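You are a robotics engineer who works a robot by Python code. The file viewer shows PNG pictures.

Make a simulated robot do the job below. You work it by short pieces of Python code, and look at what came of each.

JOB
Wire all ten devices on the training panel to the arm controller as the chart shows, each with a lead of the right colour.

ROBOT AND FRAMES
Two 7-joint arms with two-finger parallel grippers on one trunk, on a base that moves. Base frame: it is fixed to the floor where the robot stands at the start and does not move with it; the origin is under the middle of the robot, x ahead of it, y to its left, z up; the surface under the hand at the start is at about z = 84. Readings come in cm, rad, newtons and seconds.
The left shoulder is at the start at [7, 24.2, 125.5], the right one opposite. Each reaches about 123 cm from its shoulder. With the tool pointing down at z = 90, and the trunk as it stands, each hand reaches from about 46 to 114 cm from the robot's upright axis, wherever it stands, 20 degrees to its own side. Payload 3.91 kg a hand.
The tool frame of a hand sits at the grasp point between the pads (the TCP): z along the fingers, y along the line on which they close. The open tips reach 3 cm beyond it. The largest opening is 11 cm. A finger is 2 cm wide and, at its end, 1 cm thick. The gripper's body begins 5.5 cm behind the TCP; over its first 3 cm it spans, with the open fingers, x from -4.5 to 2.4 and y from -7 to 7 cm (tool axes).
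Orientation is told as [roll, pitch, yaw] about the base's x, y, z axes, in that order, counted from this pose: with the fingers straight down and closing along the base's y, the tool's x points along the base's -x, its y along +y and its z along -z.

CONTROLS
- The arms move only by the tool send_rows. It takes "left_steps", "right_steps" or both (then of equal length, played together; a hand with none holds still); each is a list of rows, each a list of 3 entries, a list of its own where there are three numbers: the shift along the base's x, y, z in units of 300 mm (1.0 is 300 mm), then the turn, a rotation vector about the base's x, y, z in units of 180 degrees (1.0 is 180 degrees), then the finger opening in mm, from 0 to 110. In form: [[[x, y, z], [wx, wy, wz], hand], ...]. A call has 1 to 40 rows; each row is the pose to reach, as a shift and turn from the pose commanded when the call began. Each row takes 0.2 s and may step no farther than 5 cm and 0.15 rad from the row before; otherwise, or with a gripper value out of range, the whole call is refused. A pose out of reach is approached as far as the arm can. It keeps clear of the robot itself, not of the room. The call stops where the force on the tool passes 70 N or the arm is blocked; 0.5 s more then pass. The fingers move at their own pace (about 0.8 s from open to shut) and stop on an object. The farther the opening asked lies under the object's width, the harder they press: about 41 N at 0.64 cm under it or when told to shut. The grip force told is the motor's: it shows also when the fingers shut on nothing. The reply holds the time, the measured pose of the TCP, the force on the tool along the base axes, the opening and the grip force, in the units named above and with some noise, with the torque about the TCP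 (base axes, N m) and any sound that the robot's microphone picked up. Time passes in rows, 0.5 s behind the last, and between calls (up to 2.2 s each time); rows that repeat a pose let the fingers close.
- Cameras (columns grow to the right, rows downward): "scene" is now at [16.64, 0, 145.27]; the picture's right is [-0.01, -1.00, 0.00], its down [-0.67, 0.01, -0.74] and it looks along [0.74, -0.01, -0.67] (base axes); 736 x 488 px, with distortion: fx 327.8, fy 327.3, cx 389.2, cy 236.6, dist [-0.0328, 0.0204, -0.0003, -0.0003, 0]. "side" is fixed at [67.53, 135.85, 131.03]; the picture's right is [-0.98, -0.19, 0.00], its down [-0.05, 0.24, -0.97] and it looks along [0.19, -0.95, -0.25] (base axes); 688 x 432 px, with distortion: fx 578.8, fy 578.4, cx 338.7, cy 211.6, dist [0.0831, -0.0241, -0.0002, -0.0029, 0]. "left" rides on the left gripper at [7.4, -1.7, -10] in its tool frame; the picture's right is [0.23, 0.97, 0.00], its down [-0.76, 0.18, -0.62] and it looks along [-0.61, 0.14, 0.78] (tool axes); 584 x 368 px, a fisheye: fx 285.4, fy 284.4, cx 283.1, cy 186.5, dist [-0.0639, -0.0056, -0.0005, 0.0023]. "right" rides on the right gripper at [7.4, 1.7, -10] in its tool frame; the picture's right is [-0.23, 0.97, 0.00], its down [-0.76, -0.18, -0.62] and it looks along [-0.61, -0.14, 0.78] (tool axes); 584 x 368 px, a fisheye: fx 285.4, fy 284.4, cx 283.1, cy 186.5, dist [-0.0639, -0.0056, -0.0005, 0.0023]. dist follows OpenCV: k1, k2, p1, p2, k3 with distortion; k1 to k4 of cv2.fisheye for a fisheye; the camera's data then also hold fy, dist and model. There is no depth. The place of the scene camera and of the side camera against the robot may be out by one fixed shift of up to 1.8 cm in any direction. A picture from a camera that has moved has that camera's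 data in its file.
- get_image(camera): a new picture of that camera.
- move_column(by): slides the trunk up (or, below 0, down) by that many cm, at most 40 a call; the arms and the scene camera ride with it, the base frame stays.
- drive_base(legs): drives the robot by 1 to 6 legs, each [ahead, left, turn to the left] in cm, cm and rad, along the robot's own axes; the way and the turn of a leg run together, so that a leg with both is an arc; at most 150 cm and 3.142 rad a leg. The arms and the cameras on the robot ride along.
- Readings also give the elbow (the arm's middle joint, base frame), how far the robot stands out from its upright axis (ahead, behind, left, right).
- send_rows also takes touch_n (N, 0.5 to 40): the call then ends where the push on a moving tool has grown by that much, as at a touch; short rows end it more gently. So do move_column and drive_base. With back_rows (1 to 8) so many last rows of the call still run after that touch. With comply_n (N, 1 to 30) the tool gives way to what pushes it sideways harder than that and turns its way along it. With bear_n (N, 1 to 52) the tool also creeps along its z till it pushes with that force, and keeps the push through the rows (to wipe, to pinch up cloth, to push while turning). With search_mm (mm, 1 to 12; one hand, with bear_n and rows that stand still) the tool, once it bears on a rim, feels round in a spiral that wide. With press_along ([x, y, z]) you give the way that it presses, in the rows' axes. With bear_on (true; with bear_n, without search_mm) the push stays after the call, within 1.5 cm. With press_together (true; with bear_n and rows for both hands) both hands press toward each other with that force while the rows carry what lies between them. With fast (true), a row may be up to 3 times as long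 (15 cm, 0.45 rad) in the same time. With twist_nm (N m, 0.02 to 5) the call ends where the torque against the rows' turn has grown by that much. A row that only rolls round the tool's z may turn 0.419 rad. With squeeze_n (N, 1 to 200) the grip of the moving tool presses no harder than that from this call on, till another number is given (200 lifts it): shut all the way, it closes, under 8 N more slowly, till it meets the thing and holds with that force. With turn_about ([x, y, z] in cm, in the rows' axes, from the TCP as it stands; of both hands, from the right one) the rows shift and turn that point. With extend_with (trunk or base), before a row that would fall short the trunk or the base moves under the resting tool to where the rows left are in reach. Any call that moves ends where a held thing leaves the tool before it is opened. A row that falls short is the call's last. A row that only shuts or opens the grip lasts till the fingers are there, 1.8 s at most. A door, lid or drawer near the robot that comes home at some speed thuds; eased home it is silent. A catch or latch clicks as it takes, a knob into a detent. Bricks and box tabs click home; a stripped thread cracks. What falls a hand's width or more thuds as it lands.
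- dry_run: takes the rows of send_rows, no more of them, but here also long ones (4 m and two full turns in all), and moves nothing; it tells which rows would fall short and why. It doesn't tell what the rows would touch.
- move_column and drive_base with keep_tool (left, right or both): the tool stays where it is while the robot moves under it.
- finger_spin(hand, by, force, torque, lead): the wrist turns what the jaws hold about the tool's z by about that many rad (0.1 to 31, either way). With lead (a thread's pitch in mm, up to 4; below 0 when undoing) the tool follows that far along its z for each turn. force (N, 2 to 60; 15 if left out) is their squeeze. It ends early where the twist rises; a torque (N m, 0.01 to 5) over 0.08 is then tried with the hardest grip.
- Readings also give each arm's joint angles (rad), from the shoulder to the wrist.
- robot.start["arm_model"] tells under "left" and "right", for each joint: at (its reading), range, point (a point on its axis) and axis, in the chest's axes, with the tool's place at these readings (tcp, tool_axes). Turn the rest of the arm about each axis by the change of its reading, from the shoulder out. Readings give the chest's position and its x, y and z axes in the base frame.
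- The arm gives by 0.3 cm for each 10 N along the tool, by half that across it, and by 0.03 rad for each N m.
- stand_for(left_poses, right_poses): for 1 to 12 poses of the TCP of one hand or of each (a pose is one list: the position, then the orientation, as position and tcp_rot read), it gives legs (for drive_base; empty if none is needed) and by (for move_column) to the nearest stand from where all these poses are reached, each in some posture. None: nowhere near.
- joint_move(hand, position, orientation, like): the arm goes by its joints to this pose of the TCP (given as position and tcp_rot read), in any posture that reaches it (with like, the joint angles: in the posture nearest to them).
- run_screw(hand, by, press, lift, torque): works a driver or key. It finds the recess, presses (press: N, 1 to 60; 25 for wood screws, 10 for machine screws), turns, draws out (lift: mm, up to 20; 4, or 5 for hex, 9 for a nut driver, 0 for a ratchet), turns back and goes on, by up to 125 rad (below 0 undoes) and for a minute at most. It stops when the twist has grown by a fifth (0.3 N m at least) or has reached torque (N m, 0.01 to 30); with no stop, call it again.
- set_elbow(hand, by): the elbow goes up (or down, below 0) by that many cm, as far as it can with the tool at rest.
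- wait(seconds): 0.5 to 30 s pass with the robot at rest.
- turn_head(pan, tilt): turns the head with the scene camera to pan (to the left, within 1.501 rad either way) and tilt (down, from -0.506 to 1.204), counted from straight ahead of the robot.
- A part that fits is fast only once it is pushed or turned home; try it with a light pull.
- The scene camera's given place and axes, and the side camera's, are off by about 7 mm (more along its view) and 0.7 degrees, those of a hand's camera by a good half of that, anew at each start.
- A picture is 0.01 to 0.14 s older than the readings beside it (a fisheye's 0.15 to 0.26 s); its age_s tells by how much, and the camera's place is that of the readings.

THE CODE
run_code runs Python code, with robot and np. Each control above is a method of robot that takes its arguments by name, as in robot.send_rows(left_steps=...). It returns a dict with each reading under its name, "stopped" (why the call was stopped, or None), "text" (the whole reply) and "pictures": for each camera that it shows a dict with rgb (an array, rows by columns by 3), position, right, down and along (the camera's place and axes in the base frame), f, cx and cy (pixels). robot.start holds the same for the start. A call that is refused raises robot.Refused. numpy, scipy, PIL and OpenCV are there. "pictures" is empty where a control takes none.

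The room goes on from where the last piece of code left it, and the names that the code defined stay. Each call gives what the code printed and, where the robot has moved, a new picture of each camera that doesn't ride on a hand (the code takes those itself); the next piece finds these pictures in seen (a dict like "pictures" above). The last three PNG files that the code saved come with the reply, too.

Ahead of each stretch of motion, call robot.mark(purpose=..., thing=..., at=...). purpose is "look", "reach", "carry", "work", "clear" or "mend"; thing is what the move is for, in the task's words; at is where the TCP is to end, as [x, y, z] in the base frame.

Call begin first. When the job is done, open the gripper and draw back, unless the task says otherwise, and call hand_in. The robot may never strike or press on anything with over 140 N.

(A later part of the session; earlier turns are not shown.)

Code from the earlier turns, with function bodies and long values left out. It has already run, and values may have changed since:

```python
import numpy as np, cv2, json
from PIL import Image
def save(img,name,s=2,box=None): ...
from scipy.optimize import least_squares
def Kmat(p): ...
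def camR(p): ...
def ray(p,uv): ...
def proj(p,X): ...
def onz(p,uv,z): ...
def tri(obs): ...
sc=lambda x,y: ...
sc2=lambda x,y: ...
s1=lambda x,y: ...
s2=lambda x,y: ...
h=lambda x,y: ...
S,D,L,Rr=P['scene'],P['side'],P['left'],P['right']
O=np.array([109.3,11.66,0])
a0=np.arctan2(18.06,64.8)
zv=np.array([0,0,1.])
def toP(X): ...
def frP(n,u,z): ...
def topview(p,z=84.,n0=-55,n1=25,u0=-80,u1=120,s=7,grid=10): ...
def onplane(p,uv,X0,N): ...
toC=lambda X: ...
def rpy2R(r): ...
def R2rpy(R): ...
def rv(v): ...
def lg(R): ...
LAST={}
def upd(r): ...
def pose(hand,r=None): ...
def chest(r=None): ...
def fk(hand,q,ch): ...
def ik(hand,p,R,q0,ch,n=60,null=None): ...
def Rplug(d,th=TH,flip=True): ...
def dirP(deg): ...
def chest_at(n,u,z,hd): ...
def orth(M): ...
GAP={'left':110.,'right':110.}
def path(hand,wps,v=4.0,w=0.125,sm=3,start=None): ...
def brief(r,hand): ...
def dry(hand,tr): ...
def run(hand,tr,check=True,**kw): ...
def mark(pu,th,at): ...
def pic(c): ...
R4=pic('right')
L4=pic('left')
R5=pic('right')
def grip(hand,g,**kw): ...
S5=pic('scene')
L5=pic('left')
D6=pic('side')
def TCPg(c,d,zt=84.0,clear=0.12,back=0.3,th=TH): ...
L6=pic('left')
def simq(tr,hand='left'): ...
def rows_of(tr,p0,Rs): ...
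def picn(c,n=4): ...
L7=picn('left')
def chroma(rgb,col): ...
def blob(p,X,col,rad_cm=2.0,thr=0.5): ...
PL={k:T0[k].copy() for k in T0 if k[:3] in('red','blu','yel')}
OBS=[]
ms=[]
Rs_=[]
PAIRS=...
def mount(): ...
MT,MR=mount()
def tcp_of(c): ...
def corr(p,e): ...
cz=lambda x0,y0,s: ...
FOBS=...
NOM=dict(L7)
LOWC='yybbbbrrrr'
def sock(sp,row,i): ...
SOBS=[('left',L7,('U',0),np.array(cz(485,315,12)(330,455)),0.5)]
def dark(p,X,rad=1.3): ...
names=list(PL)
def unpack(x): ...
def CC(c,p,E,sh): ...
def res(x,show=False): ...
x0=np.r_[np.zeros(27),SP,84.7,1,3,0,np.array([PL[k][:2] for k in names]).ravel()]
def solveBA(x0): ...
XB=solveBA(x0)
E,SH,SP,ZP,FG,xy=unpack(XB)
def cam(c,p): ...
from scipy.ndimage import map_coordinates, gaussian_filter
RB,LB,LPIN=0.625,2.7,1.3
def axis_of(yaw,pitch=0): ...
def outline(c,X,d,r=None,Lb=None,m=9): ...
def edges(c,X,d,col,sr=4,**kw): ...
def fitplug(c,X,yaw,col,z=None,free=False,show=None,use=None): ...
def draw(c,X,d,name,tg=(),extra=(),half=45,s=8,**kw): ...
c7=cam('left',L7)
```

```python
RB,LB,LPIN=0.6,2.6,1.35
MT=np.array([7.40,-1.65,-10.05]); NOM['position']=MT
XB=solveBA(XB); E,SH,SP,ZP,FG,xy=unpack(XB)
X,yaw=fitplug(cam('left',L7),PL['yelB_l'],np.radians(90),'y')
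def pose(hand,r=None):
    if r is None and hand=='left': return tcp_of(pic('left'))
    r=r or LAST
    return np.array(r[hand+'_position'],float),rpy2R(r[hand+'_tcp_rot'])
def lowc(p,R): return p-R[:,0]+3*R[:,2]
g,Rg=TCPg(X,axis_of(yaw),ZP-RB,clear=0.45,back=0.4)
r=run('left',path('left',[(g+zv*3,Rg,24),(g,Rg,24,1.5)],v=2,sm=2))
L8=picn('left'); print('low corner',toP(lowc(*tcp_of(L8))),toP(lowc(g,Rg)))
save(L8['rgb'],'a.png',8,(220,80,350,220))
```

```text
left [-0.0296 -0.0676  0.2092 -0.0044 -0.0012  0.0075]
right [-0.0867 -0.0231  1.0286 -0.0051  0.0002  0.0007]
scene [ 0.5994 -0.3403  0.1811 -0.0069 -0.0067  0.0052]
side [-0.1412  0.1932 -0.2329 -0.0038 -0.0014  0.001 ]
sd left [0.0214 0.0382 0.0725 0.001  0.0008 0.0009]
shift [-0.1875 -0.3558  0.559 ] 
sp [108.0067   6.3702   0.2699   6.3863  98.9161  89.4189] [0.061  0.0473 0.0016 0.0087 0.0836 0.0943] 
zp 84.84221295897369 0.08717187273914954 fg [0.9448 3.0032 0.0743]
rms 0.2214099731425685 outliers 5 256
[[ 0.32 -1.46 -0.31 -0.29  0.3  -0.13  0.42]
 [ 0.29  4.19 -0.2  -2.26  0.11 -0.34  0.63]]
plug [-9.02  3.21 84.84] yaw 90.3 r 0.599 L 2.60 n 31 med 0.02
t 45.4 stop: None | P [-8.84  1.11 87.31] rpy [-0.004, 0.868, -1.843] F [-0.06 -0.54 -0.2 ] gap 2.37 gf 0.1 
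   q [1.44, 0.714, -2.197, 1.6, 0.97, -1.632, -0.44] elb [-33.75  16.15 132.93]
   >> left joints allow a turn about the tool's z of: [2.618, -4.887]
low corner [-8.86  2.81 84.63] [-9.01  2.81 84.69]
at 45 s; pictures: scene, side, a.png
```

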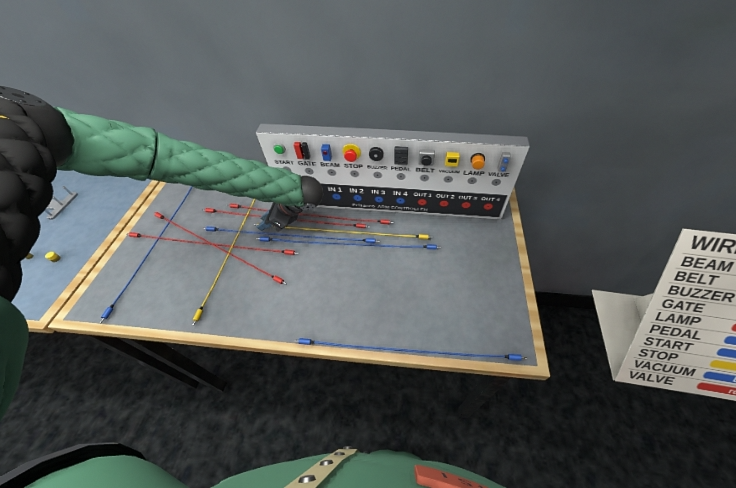

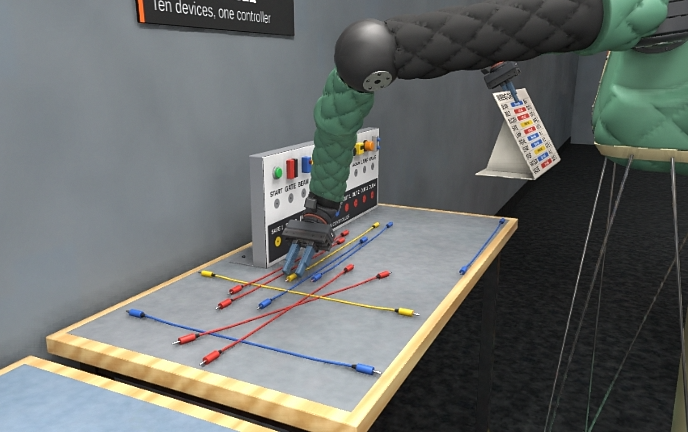

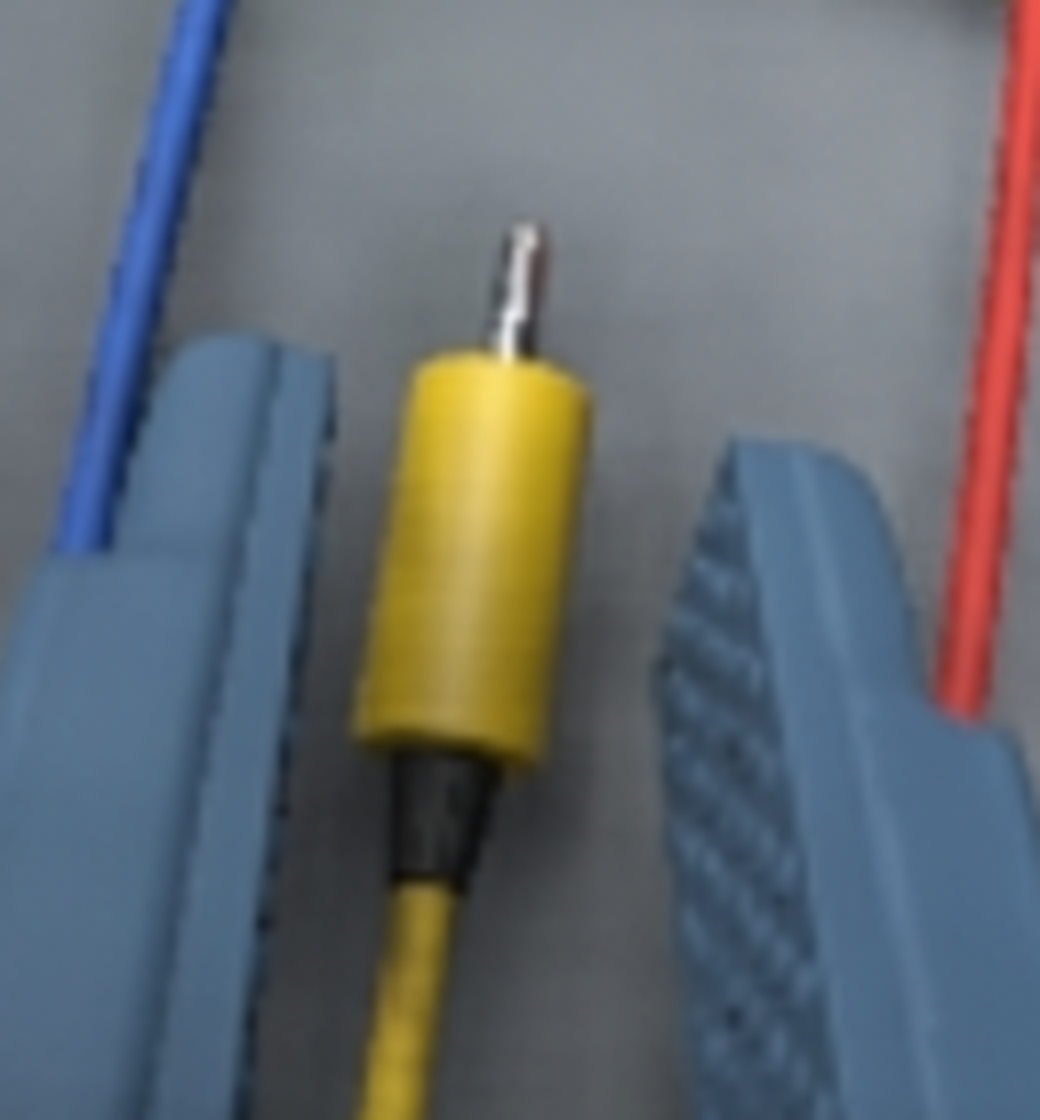

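```python
X,yaw=fitplug(cam('left',L8),X,yaw,'y',free=True)
g,Rg=TCPg(X,axis_of(yaw),ZP-RB,clear=0.3,back=0.4)
tr=[(g-zv*0.07*i,Rg,24) for i in range(12)]
r=run('left',tr,check=False,touch_n=2.5)
print('low corner',toP(lowc(*pose('left'))),toP(lowc(*pose('left',r))))
```

```text
plug [-8.94  3.35 84.84] yaw 90.4 r 0.594 L 2.48 n 31 med 0.02
t 48.1 stop: stopped in row 11 (left hand): the force on the tool changed by as much as was asked; the commanded pose now lies on the row's line, as far along as the tool got | P [-9.12  1.3  86.61] rpy [-0.001, 0.875, -1.839] F [0.48 1.27 1.8 ] gap 2.37 gf 0.0 
   q [1.431, 0.712, -2.199, 1.593, 0.963, -1.63, -0.433] elb [-33.69  15.95 132.68]
   >> left joints allow a turn about the tool's z of: [2.618, -4.887]
   >> stopped in row 11 (left hand): the force on the tool changed by as much as was asked; the commanded pose now lies on the row's line, as far along as the tool got
low corner [-9.15  3.06 84.04] [-9.13  2.96 83.92]
at 48 s; pictures: scene, side
```

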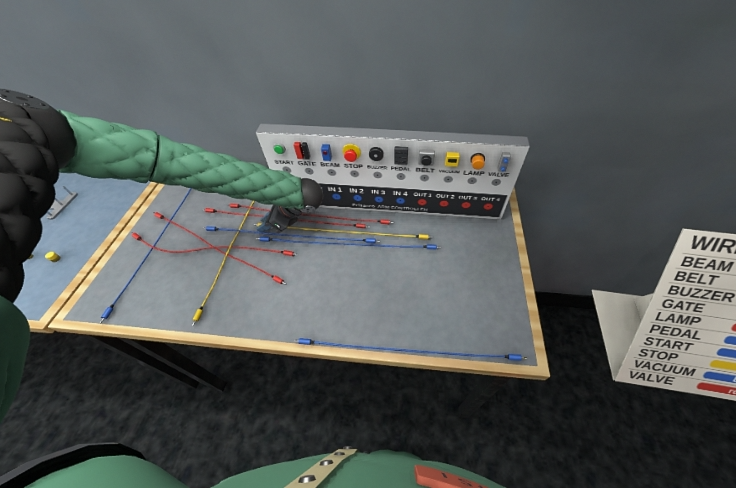

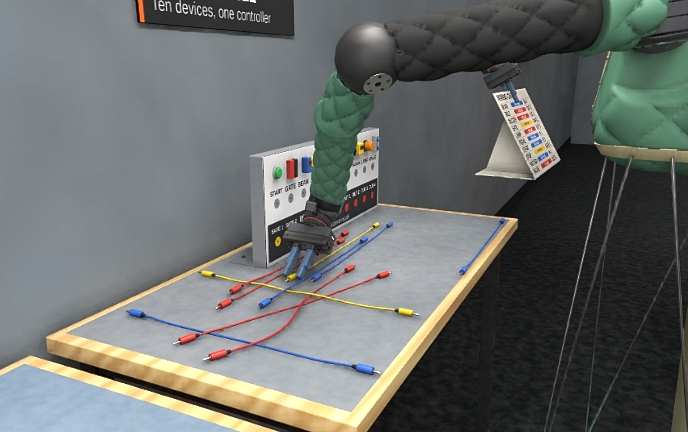

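```python
L9=picn('left'); S6=pic('scene'); D7=picn('side')
save(L9['rgb'],'a.png',2)
save(D7['rgb'],'b.png',4,(100,200,450,400))
Image.fromarray(topview(cam('scene',S6),z=84.7,u0=-80,u1=50,s=11)).save('c.png')
```

```text
at 51 s; pictures: a.png, b.png, c.png
```

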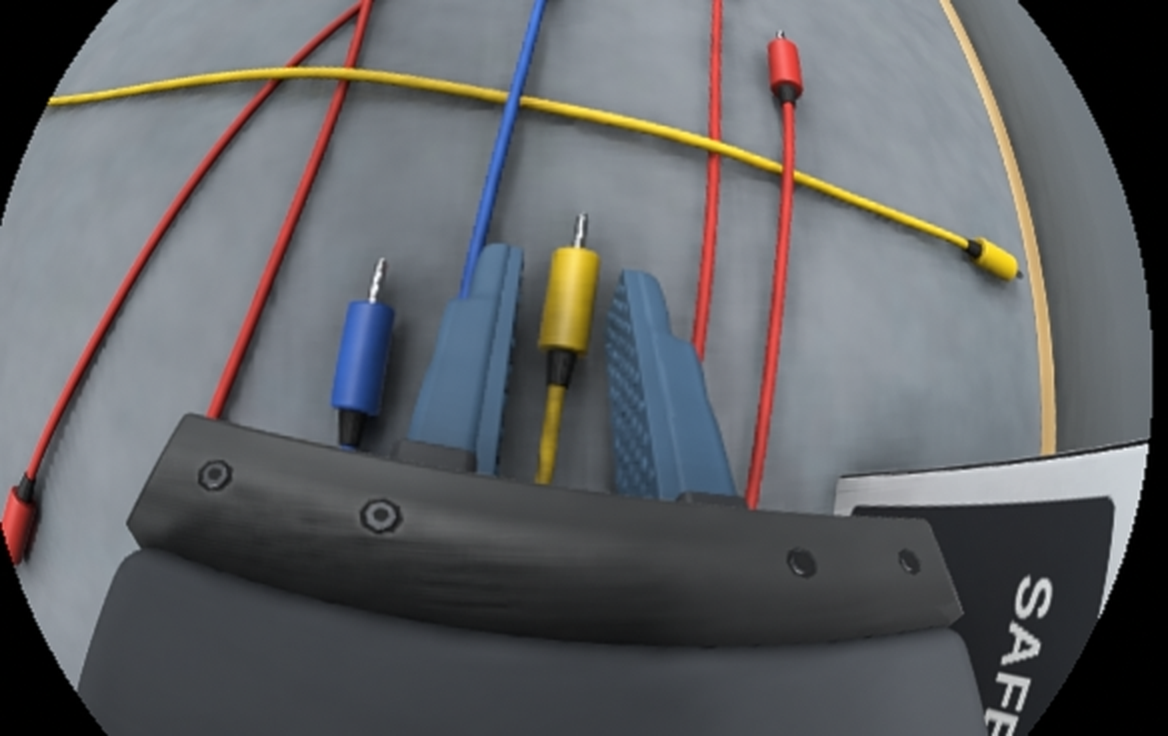

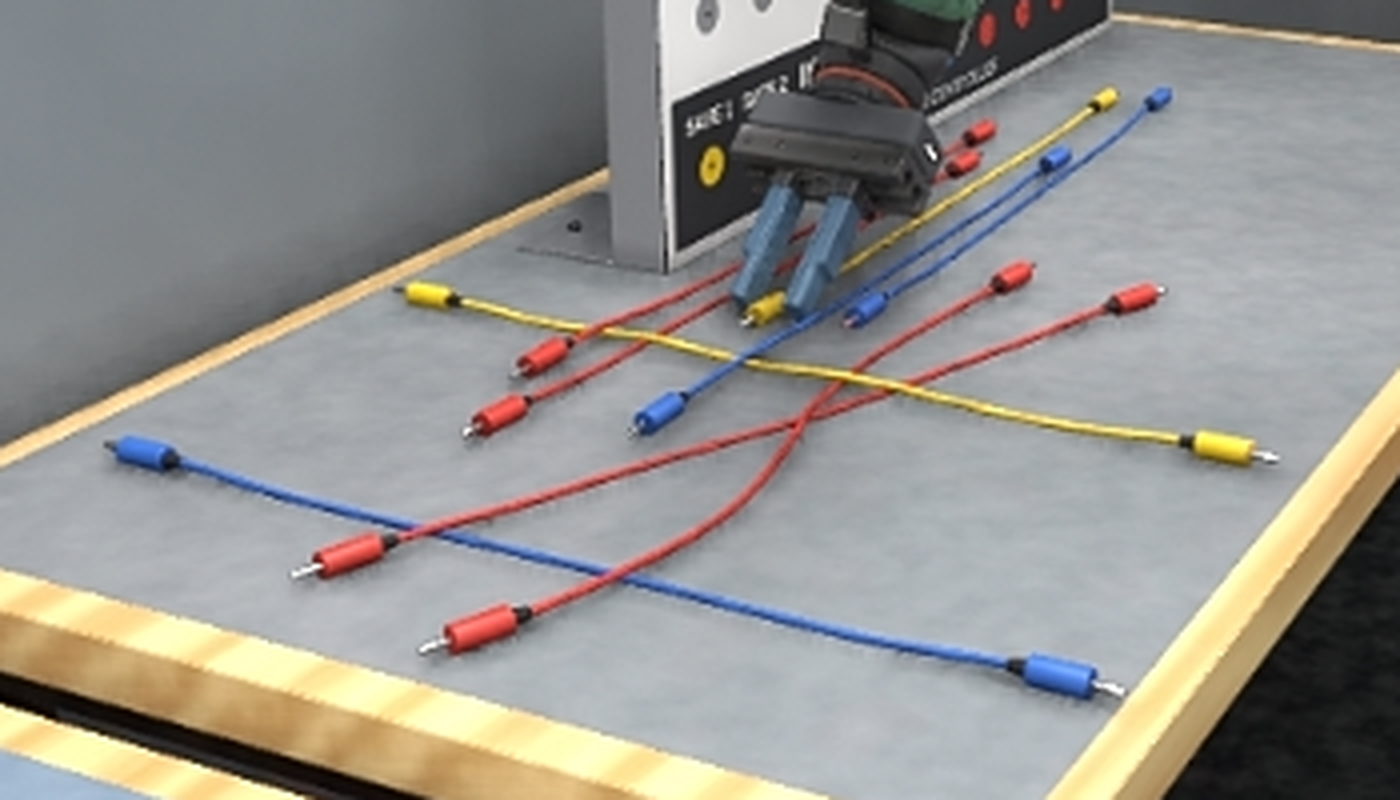

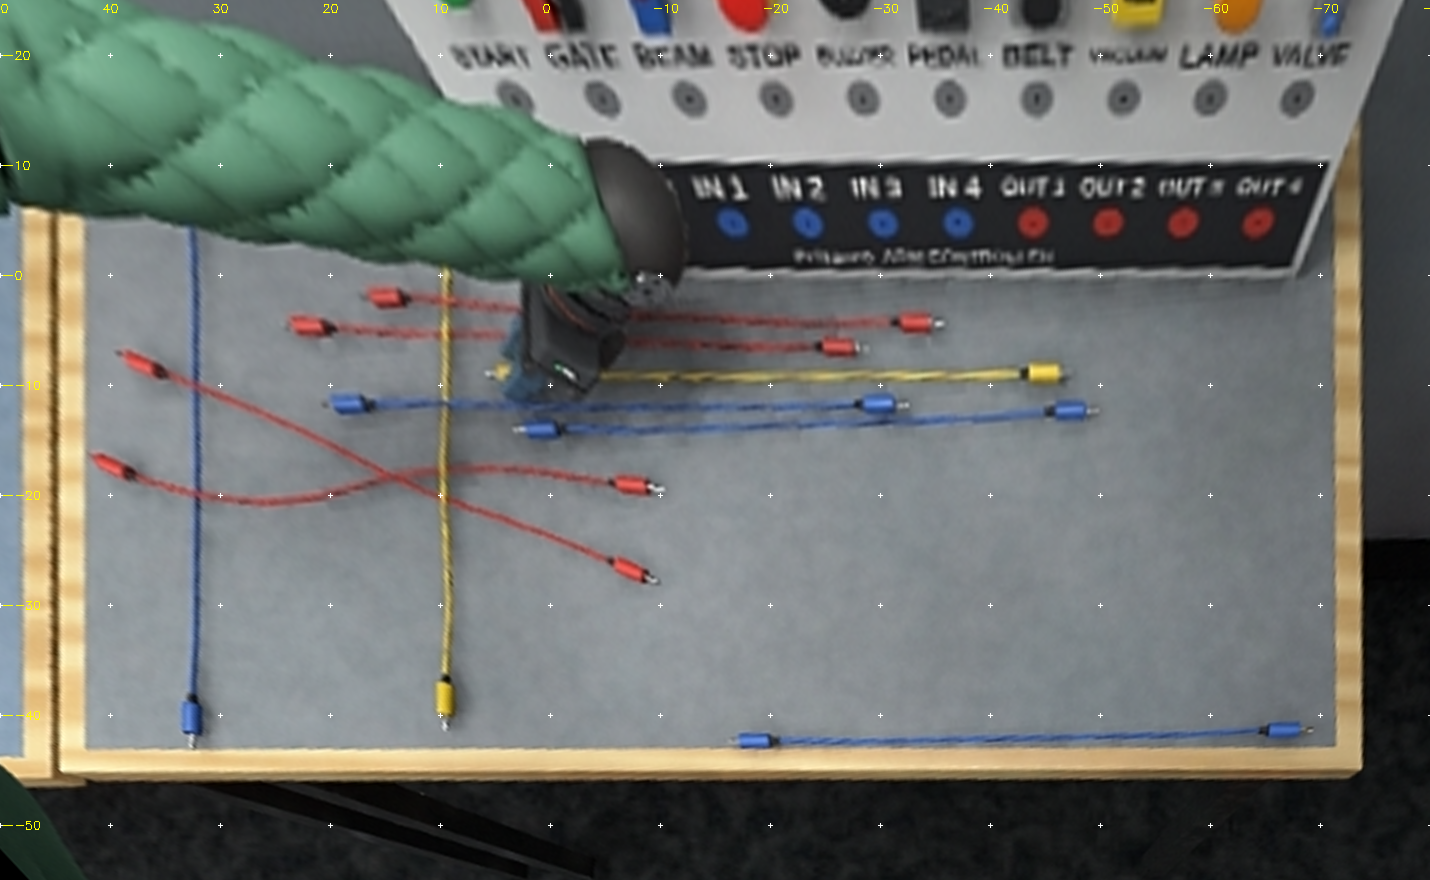

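```python
ZP=84.7; ZT=84.07
X,yaw=fitplug(cam('left',L9),X,yaw,'y')
g,Rg=TCPg(X,axis_of(yaw),ZT,clear=0.08,back=0.4)
print(toP(g),toP(pose('left')[0]))
r=run('left',[(g,Rg,24),(g,Rg,0)],check=False)
L10=picn('left'); print('low corner',toP(lowc(*tcp_of(L10))))
save(L10['rgb'],'a.png',8,(220,80,350,220))
```

```text
plug [-9.   3.5 84.7] yaw 90.3 r 0.602 L 2.50 n 31 med 0.10
[-8.99  1.44 86.84] [-9.15  1.39 86.74]
t 51.9 stop: None | P [-8.75  1.33 86.82] rpy [-0.004, 0.874, -1.832] F [ 0.92 -0.68  0.  ] gap 1.15 gf 41.0 
   q [1.431, 0.709, -2.194, 1.587, 0.97, -1.634, -0.435] elb [-33.75  15.65 132.6 ]
   >> left joints allow a turn about the tool's z of: [2.618, -4.887]
low corner [-8.98  2.84 84.08]
at 52 s; pictures: scene, side, a.png
```

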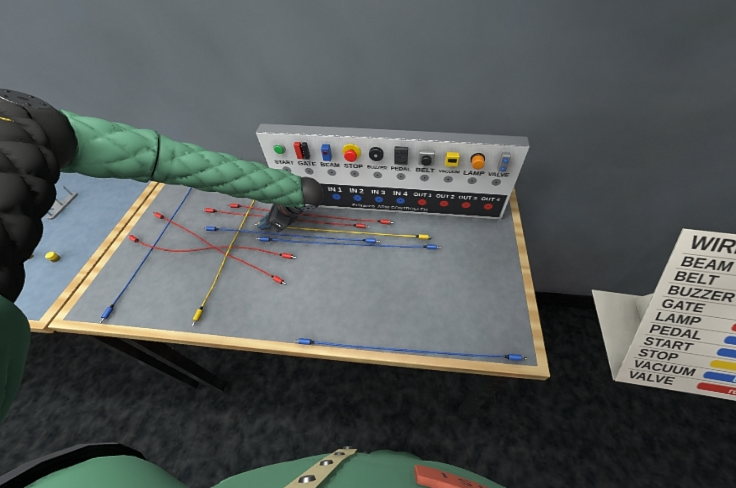

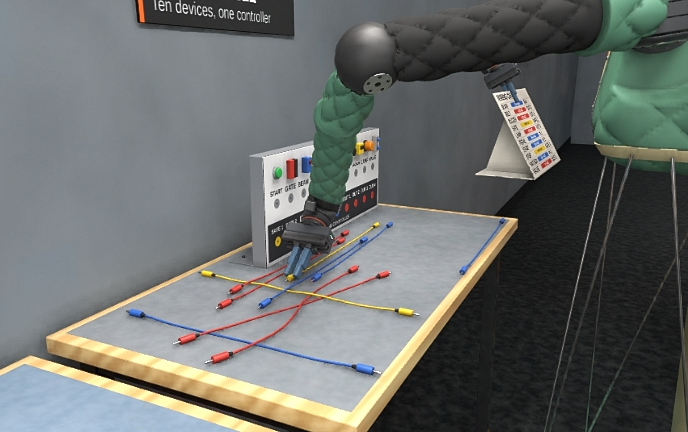

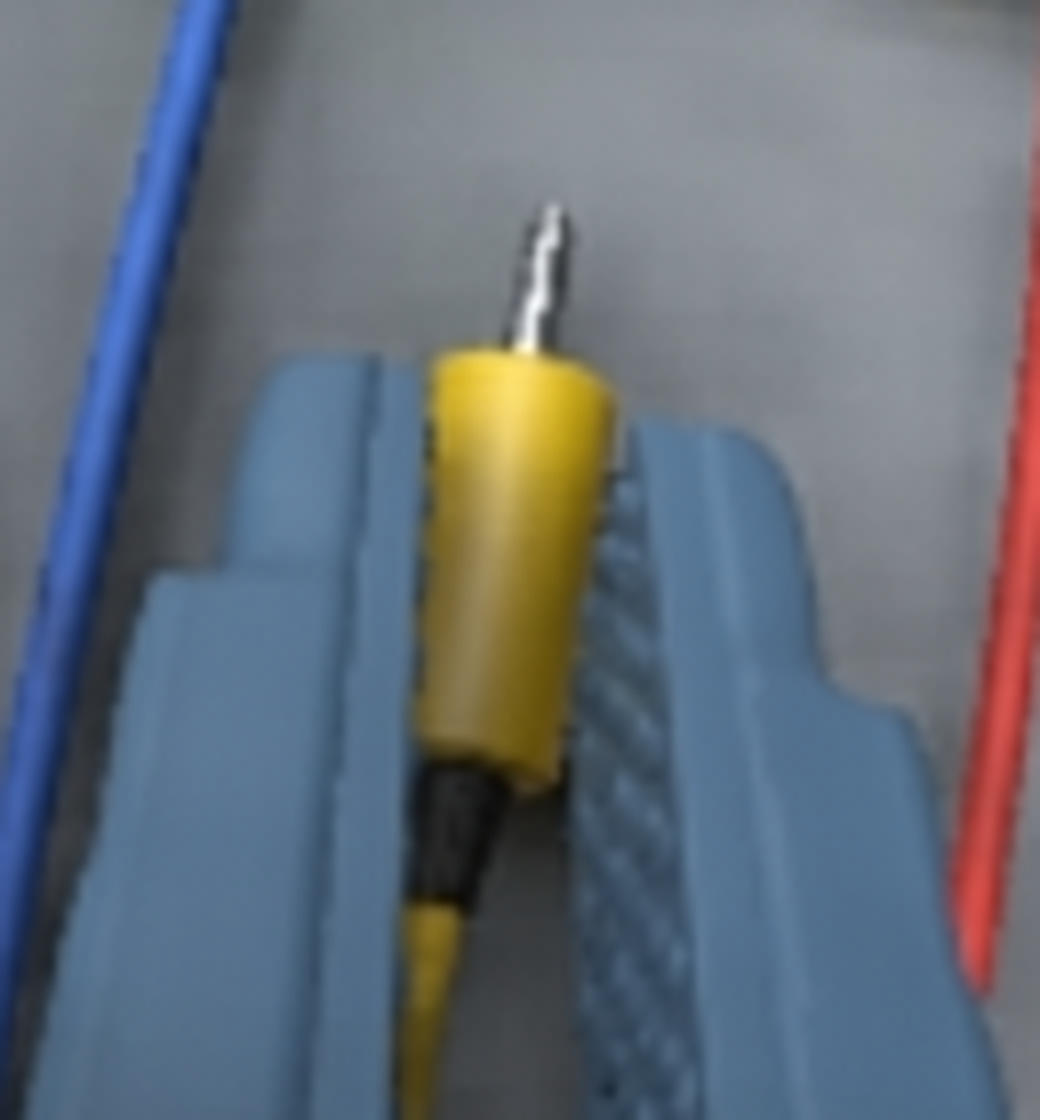

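```python
def tcam(p):
    q=dict(p); q['position']=MT; q['right'],q['down'],q['along']=MR.T; return corr(q,E['left'])
Rp0=Rplug(np.array([1.,0,0])); FWD=Rp0.T@np.array([1.,0,0]); UPP=Rp0.T@zv; LAT=np.cross(UPP,FWD); C0=np.array([-1.,0,3])
def hp(x):
    X=C0+x[0]*FWD+x[1]*LAT+x[2]*UPP; d=np.cos(x[3])*(np.cos(x[4])*FWD+np.sin(x[4])*LAT)+np.sin(x[3])*UPP
    return X,d
def rect(p,name=None,s=200,h=0.55):
    c=tcam(p); f=np.arange(3.6,-2.6,-1/s); l=np.arange(1.3,-1.3,-1/s); Lq,Fq=np.meshgrid(l,f)
    X=C0+Fq.reshape(-1,1)*FWD+Lq.reshape(-1,1)*LAT+h*UPP; q=proj(c,X).reshape(len(f),len(l),2).astype(np.float32)
    return cv2.remap(p['rgb'],q[...,0],q[...,1],cv2.INTER_CUBIC)
L11=picn('left',6); print('low corner',toP(lowc(*tcp_of(L11))))
Image.fromarray(np.hstack([rect(L9,s=150),rect(L10,s=150),rect(L11,s=150)])).save('a.png')
print(FWD,LAT,UPP)
```

```text
low corner [-8.98  2.84 84.08]
[0.64 0.   0.77] [ 0. -1.  0.] [ 0.77  0.   -0.64]
at 52 s; pictures: a.png
```

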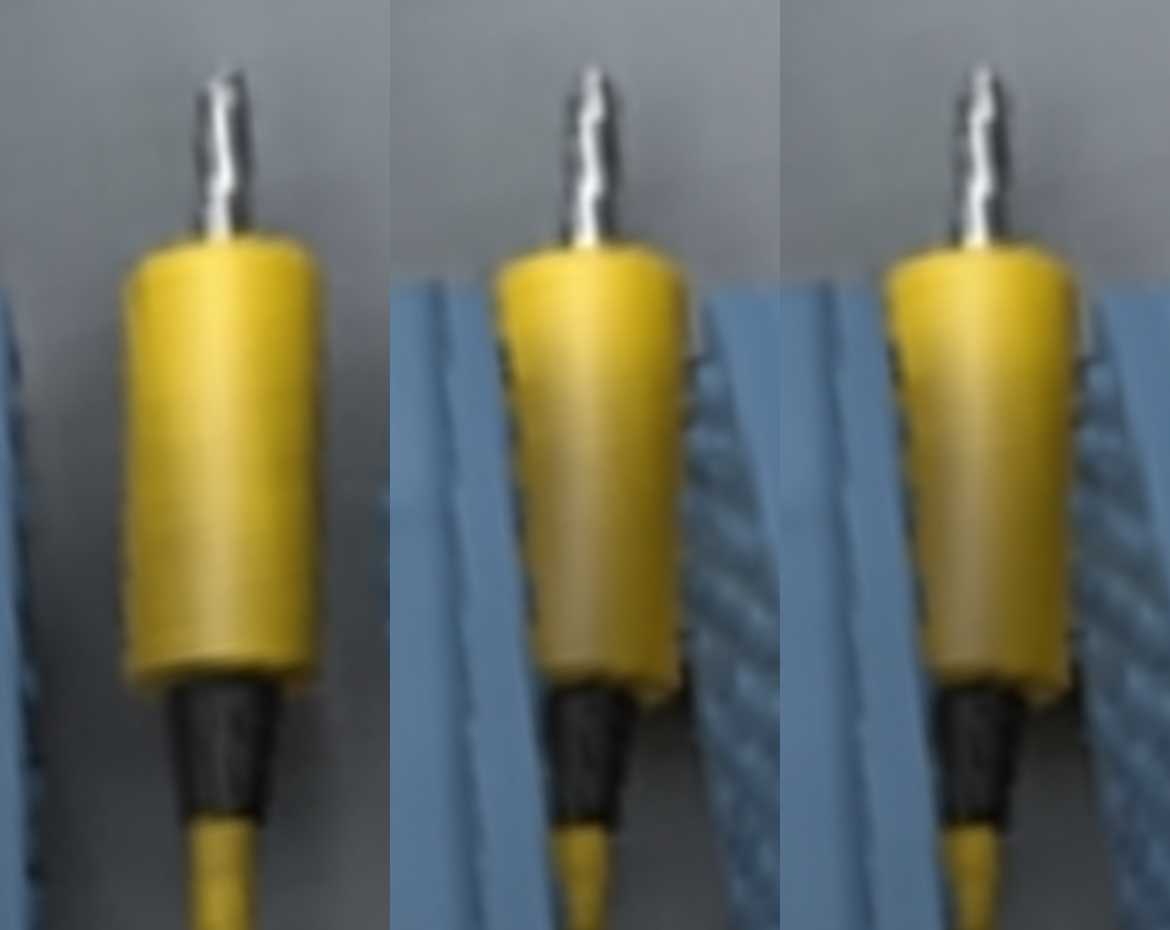

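```python
def pn(): a=SP[2]; return np.array([np.cos(a),-np.sin(a),0])
def tipT(f,l,h): return C0+f*FWD+l*LAT+h*UPP
TIP=tipT(3.17,-0.05,0.62)
def inspose(row,i,tip,back,R=None):
    R=Rplug(pn()) if R is None else R
    return sock(SP,row,i)-pn()*back-R@tip,R
pi_,Ri=inspose('L',0,TIP,1.0)
mark('carry','yellow lead, first plug to SAFE 1',inspose('L',0,TIP,-1.35)[0])
p,R=pose('left')
tr=path('left',[(p+zv*3,R,0,1.5),(pi_-pn()*2,Ri,0),(pi_,Ri,0,1.0)],sm=2.5)
r=run('left',tr)
```

```text
t 56.0 stop: None | P [-5.43 -5.28 91.69] rpy [0.01, 0.871, 2.878] F [0.21 0.37 0.2 ] gap 1.15 gf 41.0 
   q [1.445, 1.002, -2.157, 1.885, 0.072, -0.782, -1.312] elb [-44.94  26.81 134.68]
   >> left joints allow a turn about the tool's z of: [1.92, -6.283]
at 56 s; pictures: scene, side
```

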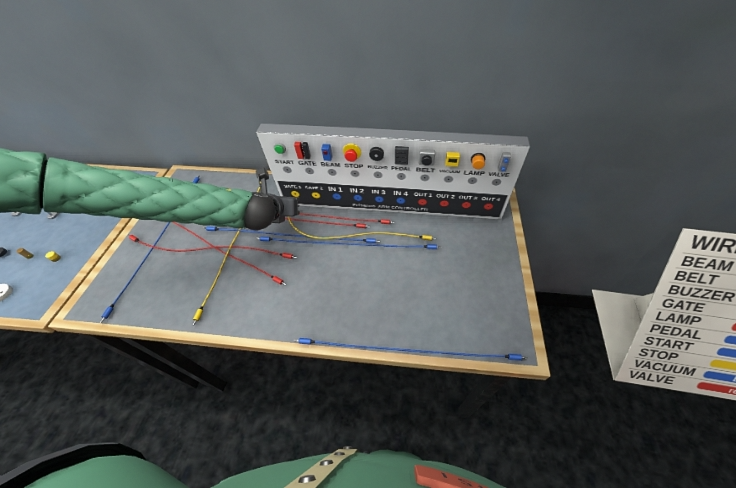

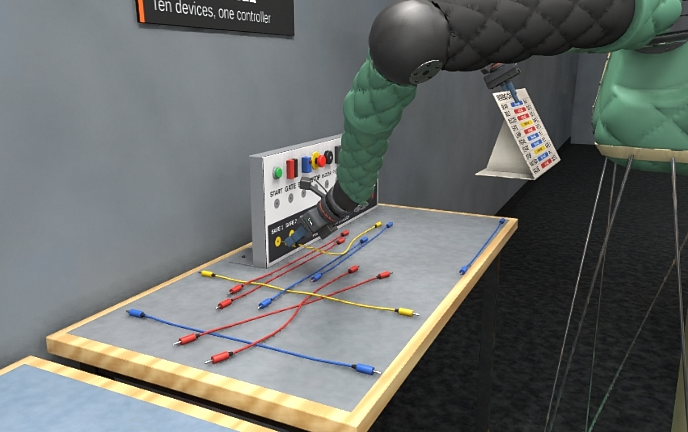

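```python
L12=picn('left',6); D8=picn('side',6); print(toP(tcp_of(L12)[0]),toP(pi_))
c=cam('left',L12); p,R=tcp_of(L12)
def crop(c,X,name=None,half=60,s=8,extra=()):
    uv=proj(c,X).round().astype(int); x0,y0=uv-half
    im=np.array(Image.fromarray(c['rgb']).crop((x0,y0,x0+2*half,y0+2*half)).resize((2*half*s,2*half*s),Image.BICUBIC))
    T=lambda q:tuple(int(round(v)) for v in(np.array(q)-[x0,y0]+.5)*s-.5)
    for q in extra: cv2.drawMarker(im,T(proj(c,q)),(0,255,0),cv2.MARKER_CROSS,10,1)
    if name: Image.fromarray(im).save(name)
    return im,(x0,y0)
print(crop(c,p+R@TIP,'a.png',extra=[p+R@TIP,sock(SP,'L',0)])[1])
print(crop(cam('side',D8),p+R@TIP,'b.png',half=30,s=16,extra=[p+R@TIP,sock(SP,'L',0)])[1])
save(L12['rgb'],'c.png',2)
```

```text
[-5.44 -5.19 91.68] [-5.65 -5.4  91.49]
(np.int64(229), np.int64(44))
(np.int64(250), np.int64(211))
at 56 s; pictures: a.png, b.png, c.png
```

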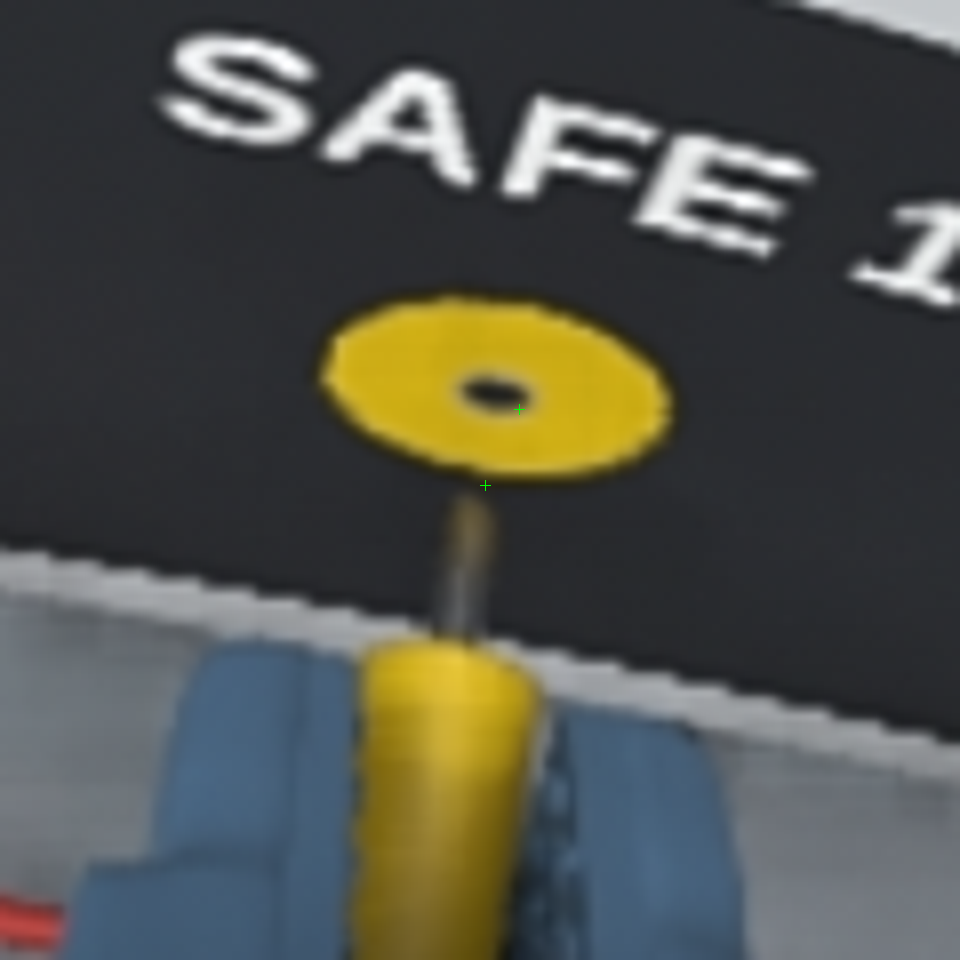

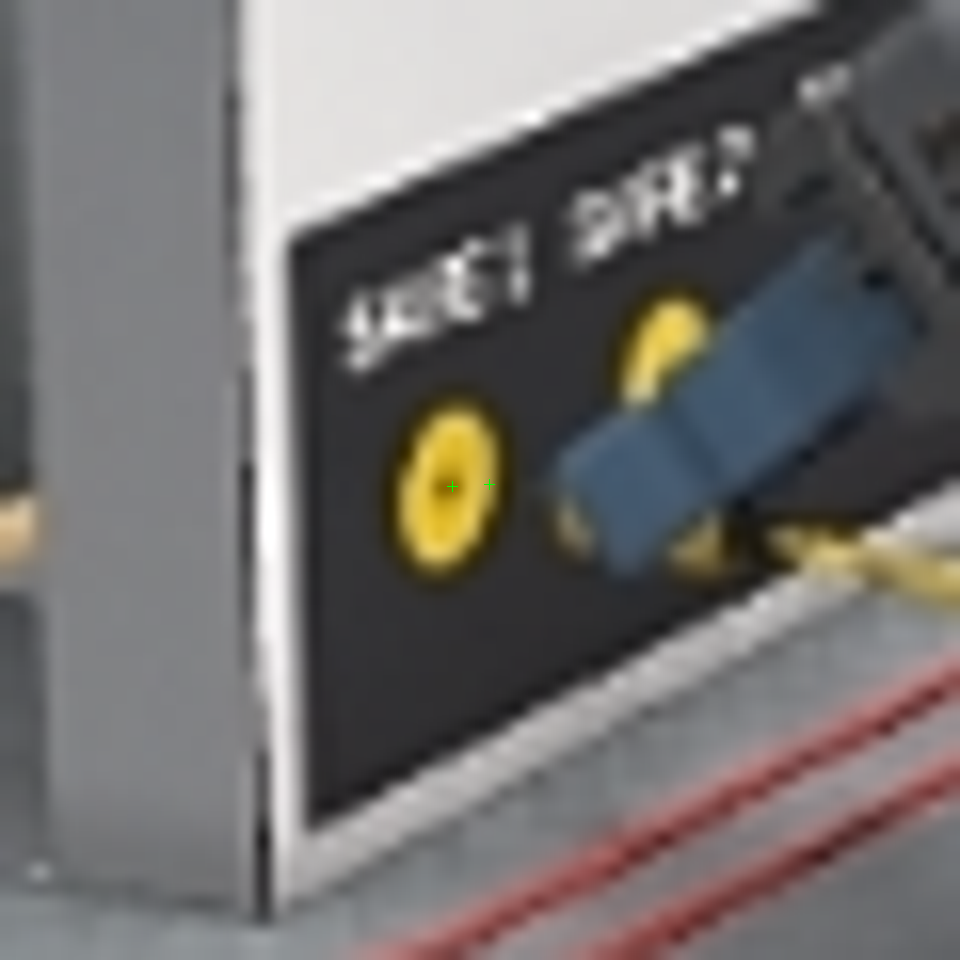

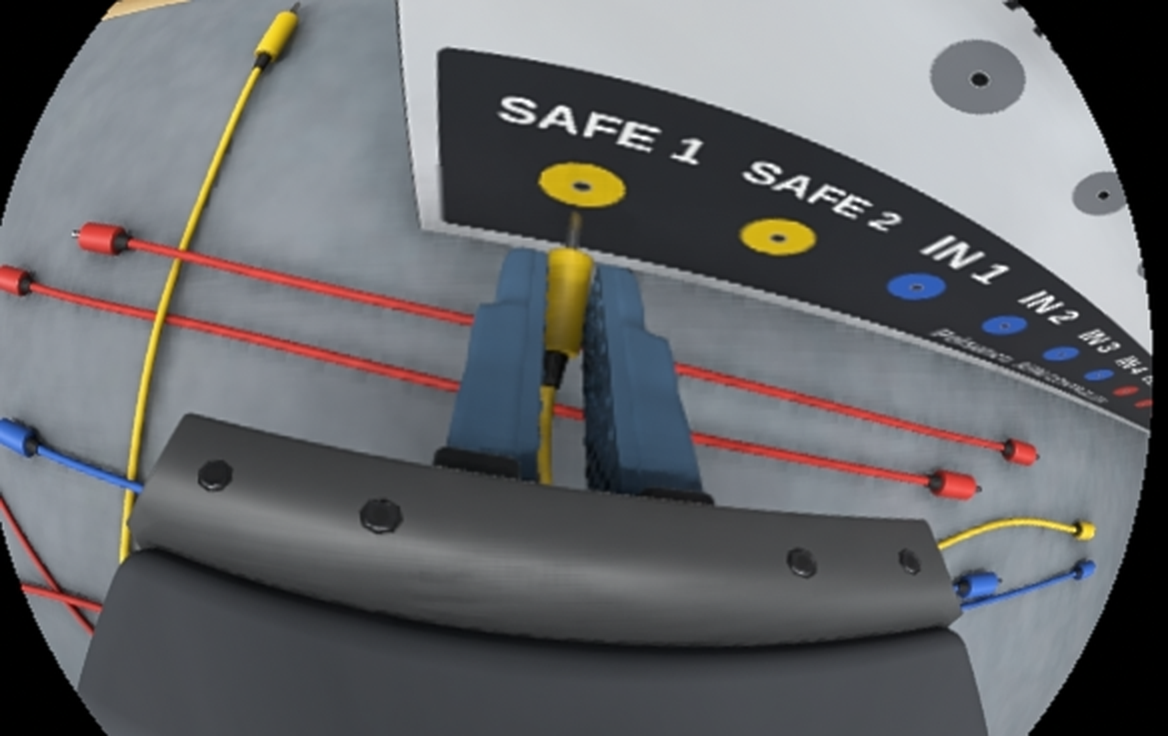

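```python
def ringfit(c,row,i,RR=None):
    X0=sock(SP,row,i); un=np.cross(zv,pn()); off=np.zeros(2); rr=RR or 1.2
    if (X0-c['position'])@c['along']<0: return None
    uv=proj(c,X0)
    if not(6<uv[0]<c['rgb'].shape[1]-6 and 6<uv[1]<c['rgb'].shape[0]-6): return None
    F=chroma(c['rgb'],LOWC[i]) if row=='L' else -c['rgb'].astype(float).mean(2)
    ang=np.linspace(0,2*np.pi,48,endpoint=False); dirs=np.c_[np.cos(ang),np.sin(ang)]
    for sr in(0.6,0.35,0.25):
        ts=np.arange(rr-sr,rr+sr,0.015); pts=[]
        for d in dirs:
            q2=off+ts[:,None]*d; q=proj(c,X0+q2[:,:1]*un+q2[:,1:]*zv); v=map_coordinates(F,[q[:,1],q[:,0]],order=1,mode='nearest')
            if v[:3].mean()-v[-3:].mean()<(45 if row=='L' else 25): continue
            if row=='U' and v[:3].mean()>-50: continue
            w=np.clip(-np.gradient(v),0,None)**2; pts.append(off+d*(ts@w/w.sum()))
        if len(pts)<24: return None
        pts=np.array(pts); s=least_squares(lambda x:np.linalg.norm(pts-x[:2],axis=1)-x[2],np.r_[off,rr],loss='cauchy',f_scale=.03); off=s.x[:2]; rr=s.x[2]
    if np.mean(abs(s.fun)<.06)*len(pts)<28 or abs(rr-1.2)>.13: return None
    return proj(c,X0+off[0]*un+off[1]*zv),off,rr
def rings(p,maxd=32,verbose=False):
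    c=cam('left',p); out=[]
    for row in'UL':
        for i in range(10):
            if np.linalg.norm(sock(SP,row,i)-c['position'])>maxd: continue
            f=ringfit(c,row,i)
            if f is not None:
                out.append(((row,i),f[0]))
                if verbose: print(row,i,f[1],round(f[2],3))
    return out
RG=rings(L12,verbose=True)
SOBS+= [('left',L12,k,q,0.3) for k,q in RG]
OBS+=[('left',L9,'yelB_l',proj(cam('left',L9),X))]
JIT=[L7,L9,L12,L4,L5,L6]
def res(x,show=False):
    nj=6*len(JIT); jit=x[len(x)-nj:].reshape(-1,6); x=x[:len(x)-nj]
    E,sh,sp,zp,fg,xy=unpack(x); out=[]; cache={}; ji={id(p):j for p,j in zip(JIT,jit)}
    def G(c,p):
        if id(p) not in cache:
            q=CC(c,p,E,sh); cache[id(p)]=corr(q,ji[id(p)]) if id(p) in ji else q
        return cache[id(p)]
    for c,p,k,q in OBS:
        X=np.r_[xy[names.index(k)],zp]; d=np.linalg.norm(X-p['position']); out.append((proj(G(c,p),X)-q)/(0.4+18/d))
    for c,p,k,q,s in SOBS: out.append((proj(G(c,p),sock(sp,*k))-q)/s)
    for (sx,sy,gp),q in FOBS: out.append((proj(G('left',NOM),[sx*fg[0],sy*(gp/2+fg[2]),fg[1]])-q)/0.6)
    pr=[E['left']/np.r_[[.25]*3,[.005]*3],E['right']/np.r_[[.25]*3,[.005]*3],E['scene']/np.r_[[.5]*3,[.008]*3],E['side']/np.r_[[.5]*3,[.008]*3],sh/0.9,(fg-[1,3,0])/0.06,[(zp-84.68)/.05],(jit/np.r_[[.07]*3,[.001]*3]).ravel()]
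    if show: return out
    return np.concatenate(out+pr)
NB=37+2*len(names)
def solveBA():
    global XB,E,SH,SP,FG
    x0=np.r_[XB[:NB],np.zeros(6*len(JIT))]
    s=least_squares(res,x0,loss='cauchy',f_scale=2,x_scale='jac',max_nfev=15)
    sd=np.sqrt(np.diag(np.linalg.inv(s.jac.T@s.jac))); XB=s.x
    E,SH,SP,zp,FG,xy=unpack(s.x[:NB])
    with np.printoptions(precision=4):
        print('left',E['left'],'sd',sd[:6]);print('sp',SP,sd[27:33],'\nzp',zp,sd[33],'fg',FG); print(s.x[NB:].reshape(-1,6))
solveBA()
RG=rings(L12,verbose=True)
```

```text
U 1 [0.22 0.1 ] 1.207
U 2 [0.22 0.12] 1.206
L 0 [0.21 0.17] 1.213
L 1 [0.22 0.17] 1.203
L 2 [0.22 0.17] 1.215
L 3 [0.21 0.17] 1.222
left [-0.0121 -0.0619  0.2755 -0.0043 -0.0023  0.0074] sd [0.0225 0.0389 0.0667 0.0011 0.001  0.0011]
sp [108.049    6.4579   0.2707   6.399   98.8196  89.3441] [0.0585 0.0507 0.0015 0.009  0.0726 0.0745] 
zp 84.74094002516546 0.06415013988254065 fg [0.9345 2.9927 0.0575]
[[ 0.0213 -0.0599  0.0605 -0.0002 -0.     -0.0004]
 [-0.0126  0.0496  0.0056 -0.0001 -0.     -0.    ]
 [ 0.0621  0.0628  0.1122 -0.0003 -0.0002  0.0002]
 [ 0.0698 -0.0407 -0.0647  0.0009  0.0011  0.0002]
 [ 0.0586  0.007  -0.0322  0.      0.0007  0.0003]
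 [ 0.0664  0.0172  0.0171 -0.0002  0.0007  0.0002]]
U 1 [0.12 0.12] 1.206
U 2 [0.14 0.14] 1.203
L 0 [0.1  0.17] 1.214
L 1 [0.13 0.17] 1.203
L 2 [0.15 0.18] 1.213
L 3 [0.17 0.18] 1.22
at 56 s; pictures: none, as the robot has not moved
```

```python
SP[3]=6.4; zm=(SP[4]+SP[5])/2; SP[4]=zm+4.74; SP[5]=zm-4.74
def pnp(p,verbose=True):
    RG=rings(p); c=cam('left',p)
    Xs=np.array([sock(SP,*k) for k,q in RG]).reshape(-1,3); qs=np.array([q for k,q in RG]).reshape(-1,2)
    f=lambda e:np.r_[((proj(corr(c,e),Xs)-qs)/.25).ravel(),e/np.r_[[.15]*3,[.0025]*3]]
    s=least_squares(f,np.zeros(6),loss='soft_l1',f_scale=2); c2=corr(c,s.x)
    t=tcam(p); R=camR(c2)@camR(t).T; pp=c2['position']-R@t['position']
    if verbose: print('pnp',[k[0]+str(k[1]) for k,q in RG],'res %.2f px'%(.25*np.sqrt(np.mean(s.fun[:-6]**2))),'dp',toP(pp)-toP(tcp_of(p)[0]),'dR',lg(R@tcp_of(p)[1].T)*1000)
    return pp,R,c2,RG
def inhand(p,col,h=0.62,name='a.png',guess=None):
    s=100; im=rect(p,s=s,h=h); C=chroma(im,col); G=im.astype(float).mean(2)
    fy=lambda f:int(round((3.6-f)*s)); lx=lambda l:int(round((1.3-l)*s))
    prof=C[:,lx(.15):lx(-.25)].mean(1); top=prof[fy(2.6):fy(0.3)].max()
    j=fy(2.9)+int(np.argmax(prof[fy(2.9):]>0.55*top)); ff=3.6-j/s
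    ed=[]
    for f in np.arange(ff-.32,-.6,-.1):
        v=C[fy(f)-3:fy(f)+4].mean(0); m=v[lx(.4):lx(-.5)].max(); g=np.gradient(gaussian_filter(v,3))
        ed.append((f,1.3-(lx(.95)+np.argmax(g[lx(.95):lx(.2)]))/s,1.3-(lx(-.25)+np.argmin(g[lx(-.25):lx(-1.0)]))/s))
    ed=np.array(ed); k=np.polyfit(ed[:,0],ed[:,2],1)
    l0=ed[:2,1:].mean(); ft=ff-0.12+1.37; lt=l0+k[0]*(ft-ed[0,0])
    print('front arc %.2f width %.2f l0 %.2f yaw %.1f -> tip f %.2f l %.2f'%(ff,(ed[:2,1]-ed[:2,2]).mean(),l0,np.degrees(k[0]),ft,lt))
    big=cv2.resize(im[:fy(-1.4)],None,fx=1.6,fy=1.6,interpolation=cv2.INTER_CUBIC); big=(255*(big/255.)**.7).astype(np.uint8)
    T=lambda f,l:(int((1.3-l)*s*1.6),int((3.6-f)*s*1.6))
    for f,a,b in ed: cv2.circle(big,T(f,a),1,(255,0,255),-1); cv2.circle(big,T(f,b),1,(255,0,255),-1)
    cv2.drawMarker(big,T(ft,lt),(0,255,0),cv2.MARKER_CROSS,12,1)
    return ft,lt,k[0],big
ft,lt,yw,b1=inhand(L11,'y'); ft,lt,yw,b2=inhand(L12,'y')
Image.fromarray(np.hstack([b1,b2])).save('a.png')
pp,Rp,c2,RG=pnp(L12)
print('tip-socket',toP(O+pp+Rp@tipT(ft,lt,.62)-sock(SP,'L',0)), 'dir',toP(O+Rp@FWD))
```

```text
front arc 1.89 width 1.21 l0 -0.01 yaw -0.0 -> tip f 3.14 l -0.01
front arc 1.86 width 1.19 l0 -0.01 yaw 0.4 -> tip f 3.11 l -0.00
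pnp ['U1', 'U2', 'L0', 'L1', 'L2', 'L3'] res 0.05 px dp [-0.03 -0.09 -0.1 ] dR [ 0.94  0.69 -0.07]
tip-socket [-0.9   0.05  0.15] dir [ 1.  0. -0.]
at 56 s; pictures: a.png
```

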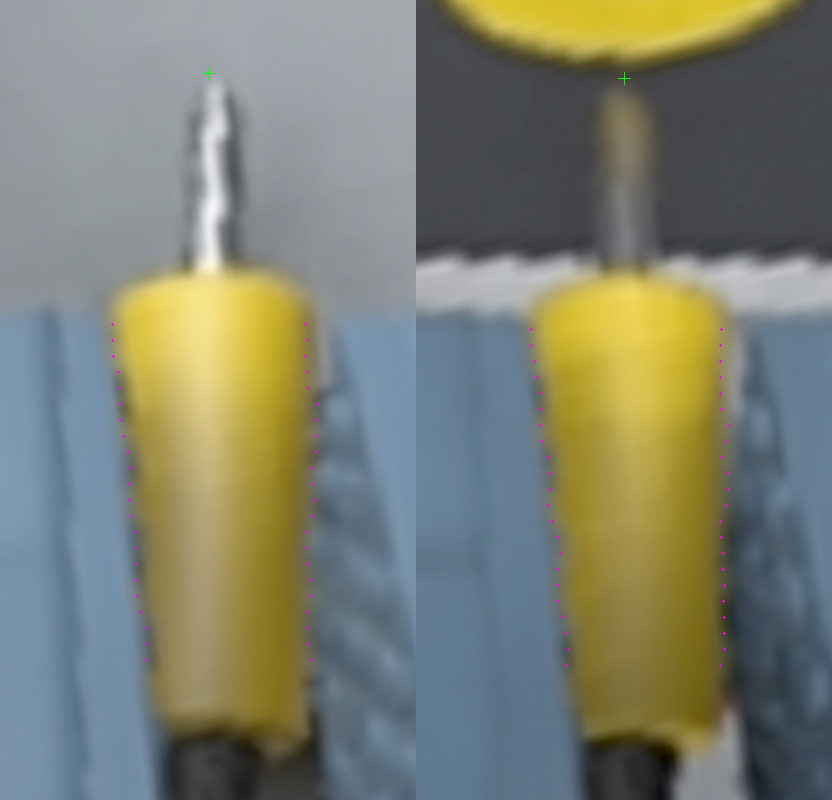

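```python
TIP=tipT(ft,lt,.62)
def rel(hand,shifts,g,rot=np.zeros(3),**kw):
    r=upd(robot.send_rows(**{hand+'_steps':[[(np.array(s)/30).tolist(),(np.array(rot)/np.pi).tolist(),g] for s in shifts]},**kw)); GAP[hand]=g; brief(r,hand); return r
e=sock(SP,'L',0)-(pp+Rp@TIP); n_=pn(); dn=e@n_; lat=e-n_*dn
mark('work','yellow lead, push the plug into SAFE 1',inspose('L',0,TIP,-1.35)[0])
r=rel('left',[lat+n_*s for s in np.r_[0.2,0.45,np.arange(0.65,dn+1.5,0.15)]],0,touch_n=10)
def status(row,i,name='a.png'):
    p=picn('left',4); pp,Rp,c2,RG=pnp(p)
    print('tip-socket',toP(O+pp+Rp@TIP-sock(SP,row,i)))
    crop(c2,pp+Rp@(TIP-FWD*1.2),name,half=45,s=7,extra=[pp+Rp@TIP,sock(SP,row,i)]); return p,pp,Rp
_=status('L',0)
```

```text
t 58.8 stop: stopped in row 10 (left hand): the force on the tool changed by as much as was asked; the commanded pose now lies on the row's line, as far along as the tool got | P [-4.45 -5.13 91.33] rpy [0.01, 0.868, 2.879] F [-3.93 -0.06 -0.8 ] gap 1.15 gf 40.6 
   q [1.44, 0.988, -2.152, 1.861, 0.086, -0.77, -1.318] elb [-44.71  26.49 134.19]
   >> left joints allow a turn about the tool's z of: [1.92, -6.283]
   >> stopped in row 10 (left hand): the force on the tool changed by as much as was asked; the commanded pose now lies on the row's line, as far along as the tool got
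pnp ['U1', 'U2', 'L0', 'L1', 'L2', 'L3'] res 0.05 px dp [-0.03 -0.18 -0.08] dR [-0.06 -0.61  0.21]
tip-socket [ 0.08  0.04 -0.26]
at 59 s; pictures: scene, side, a.png
```

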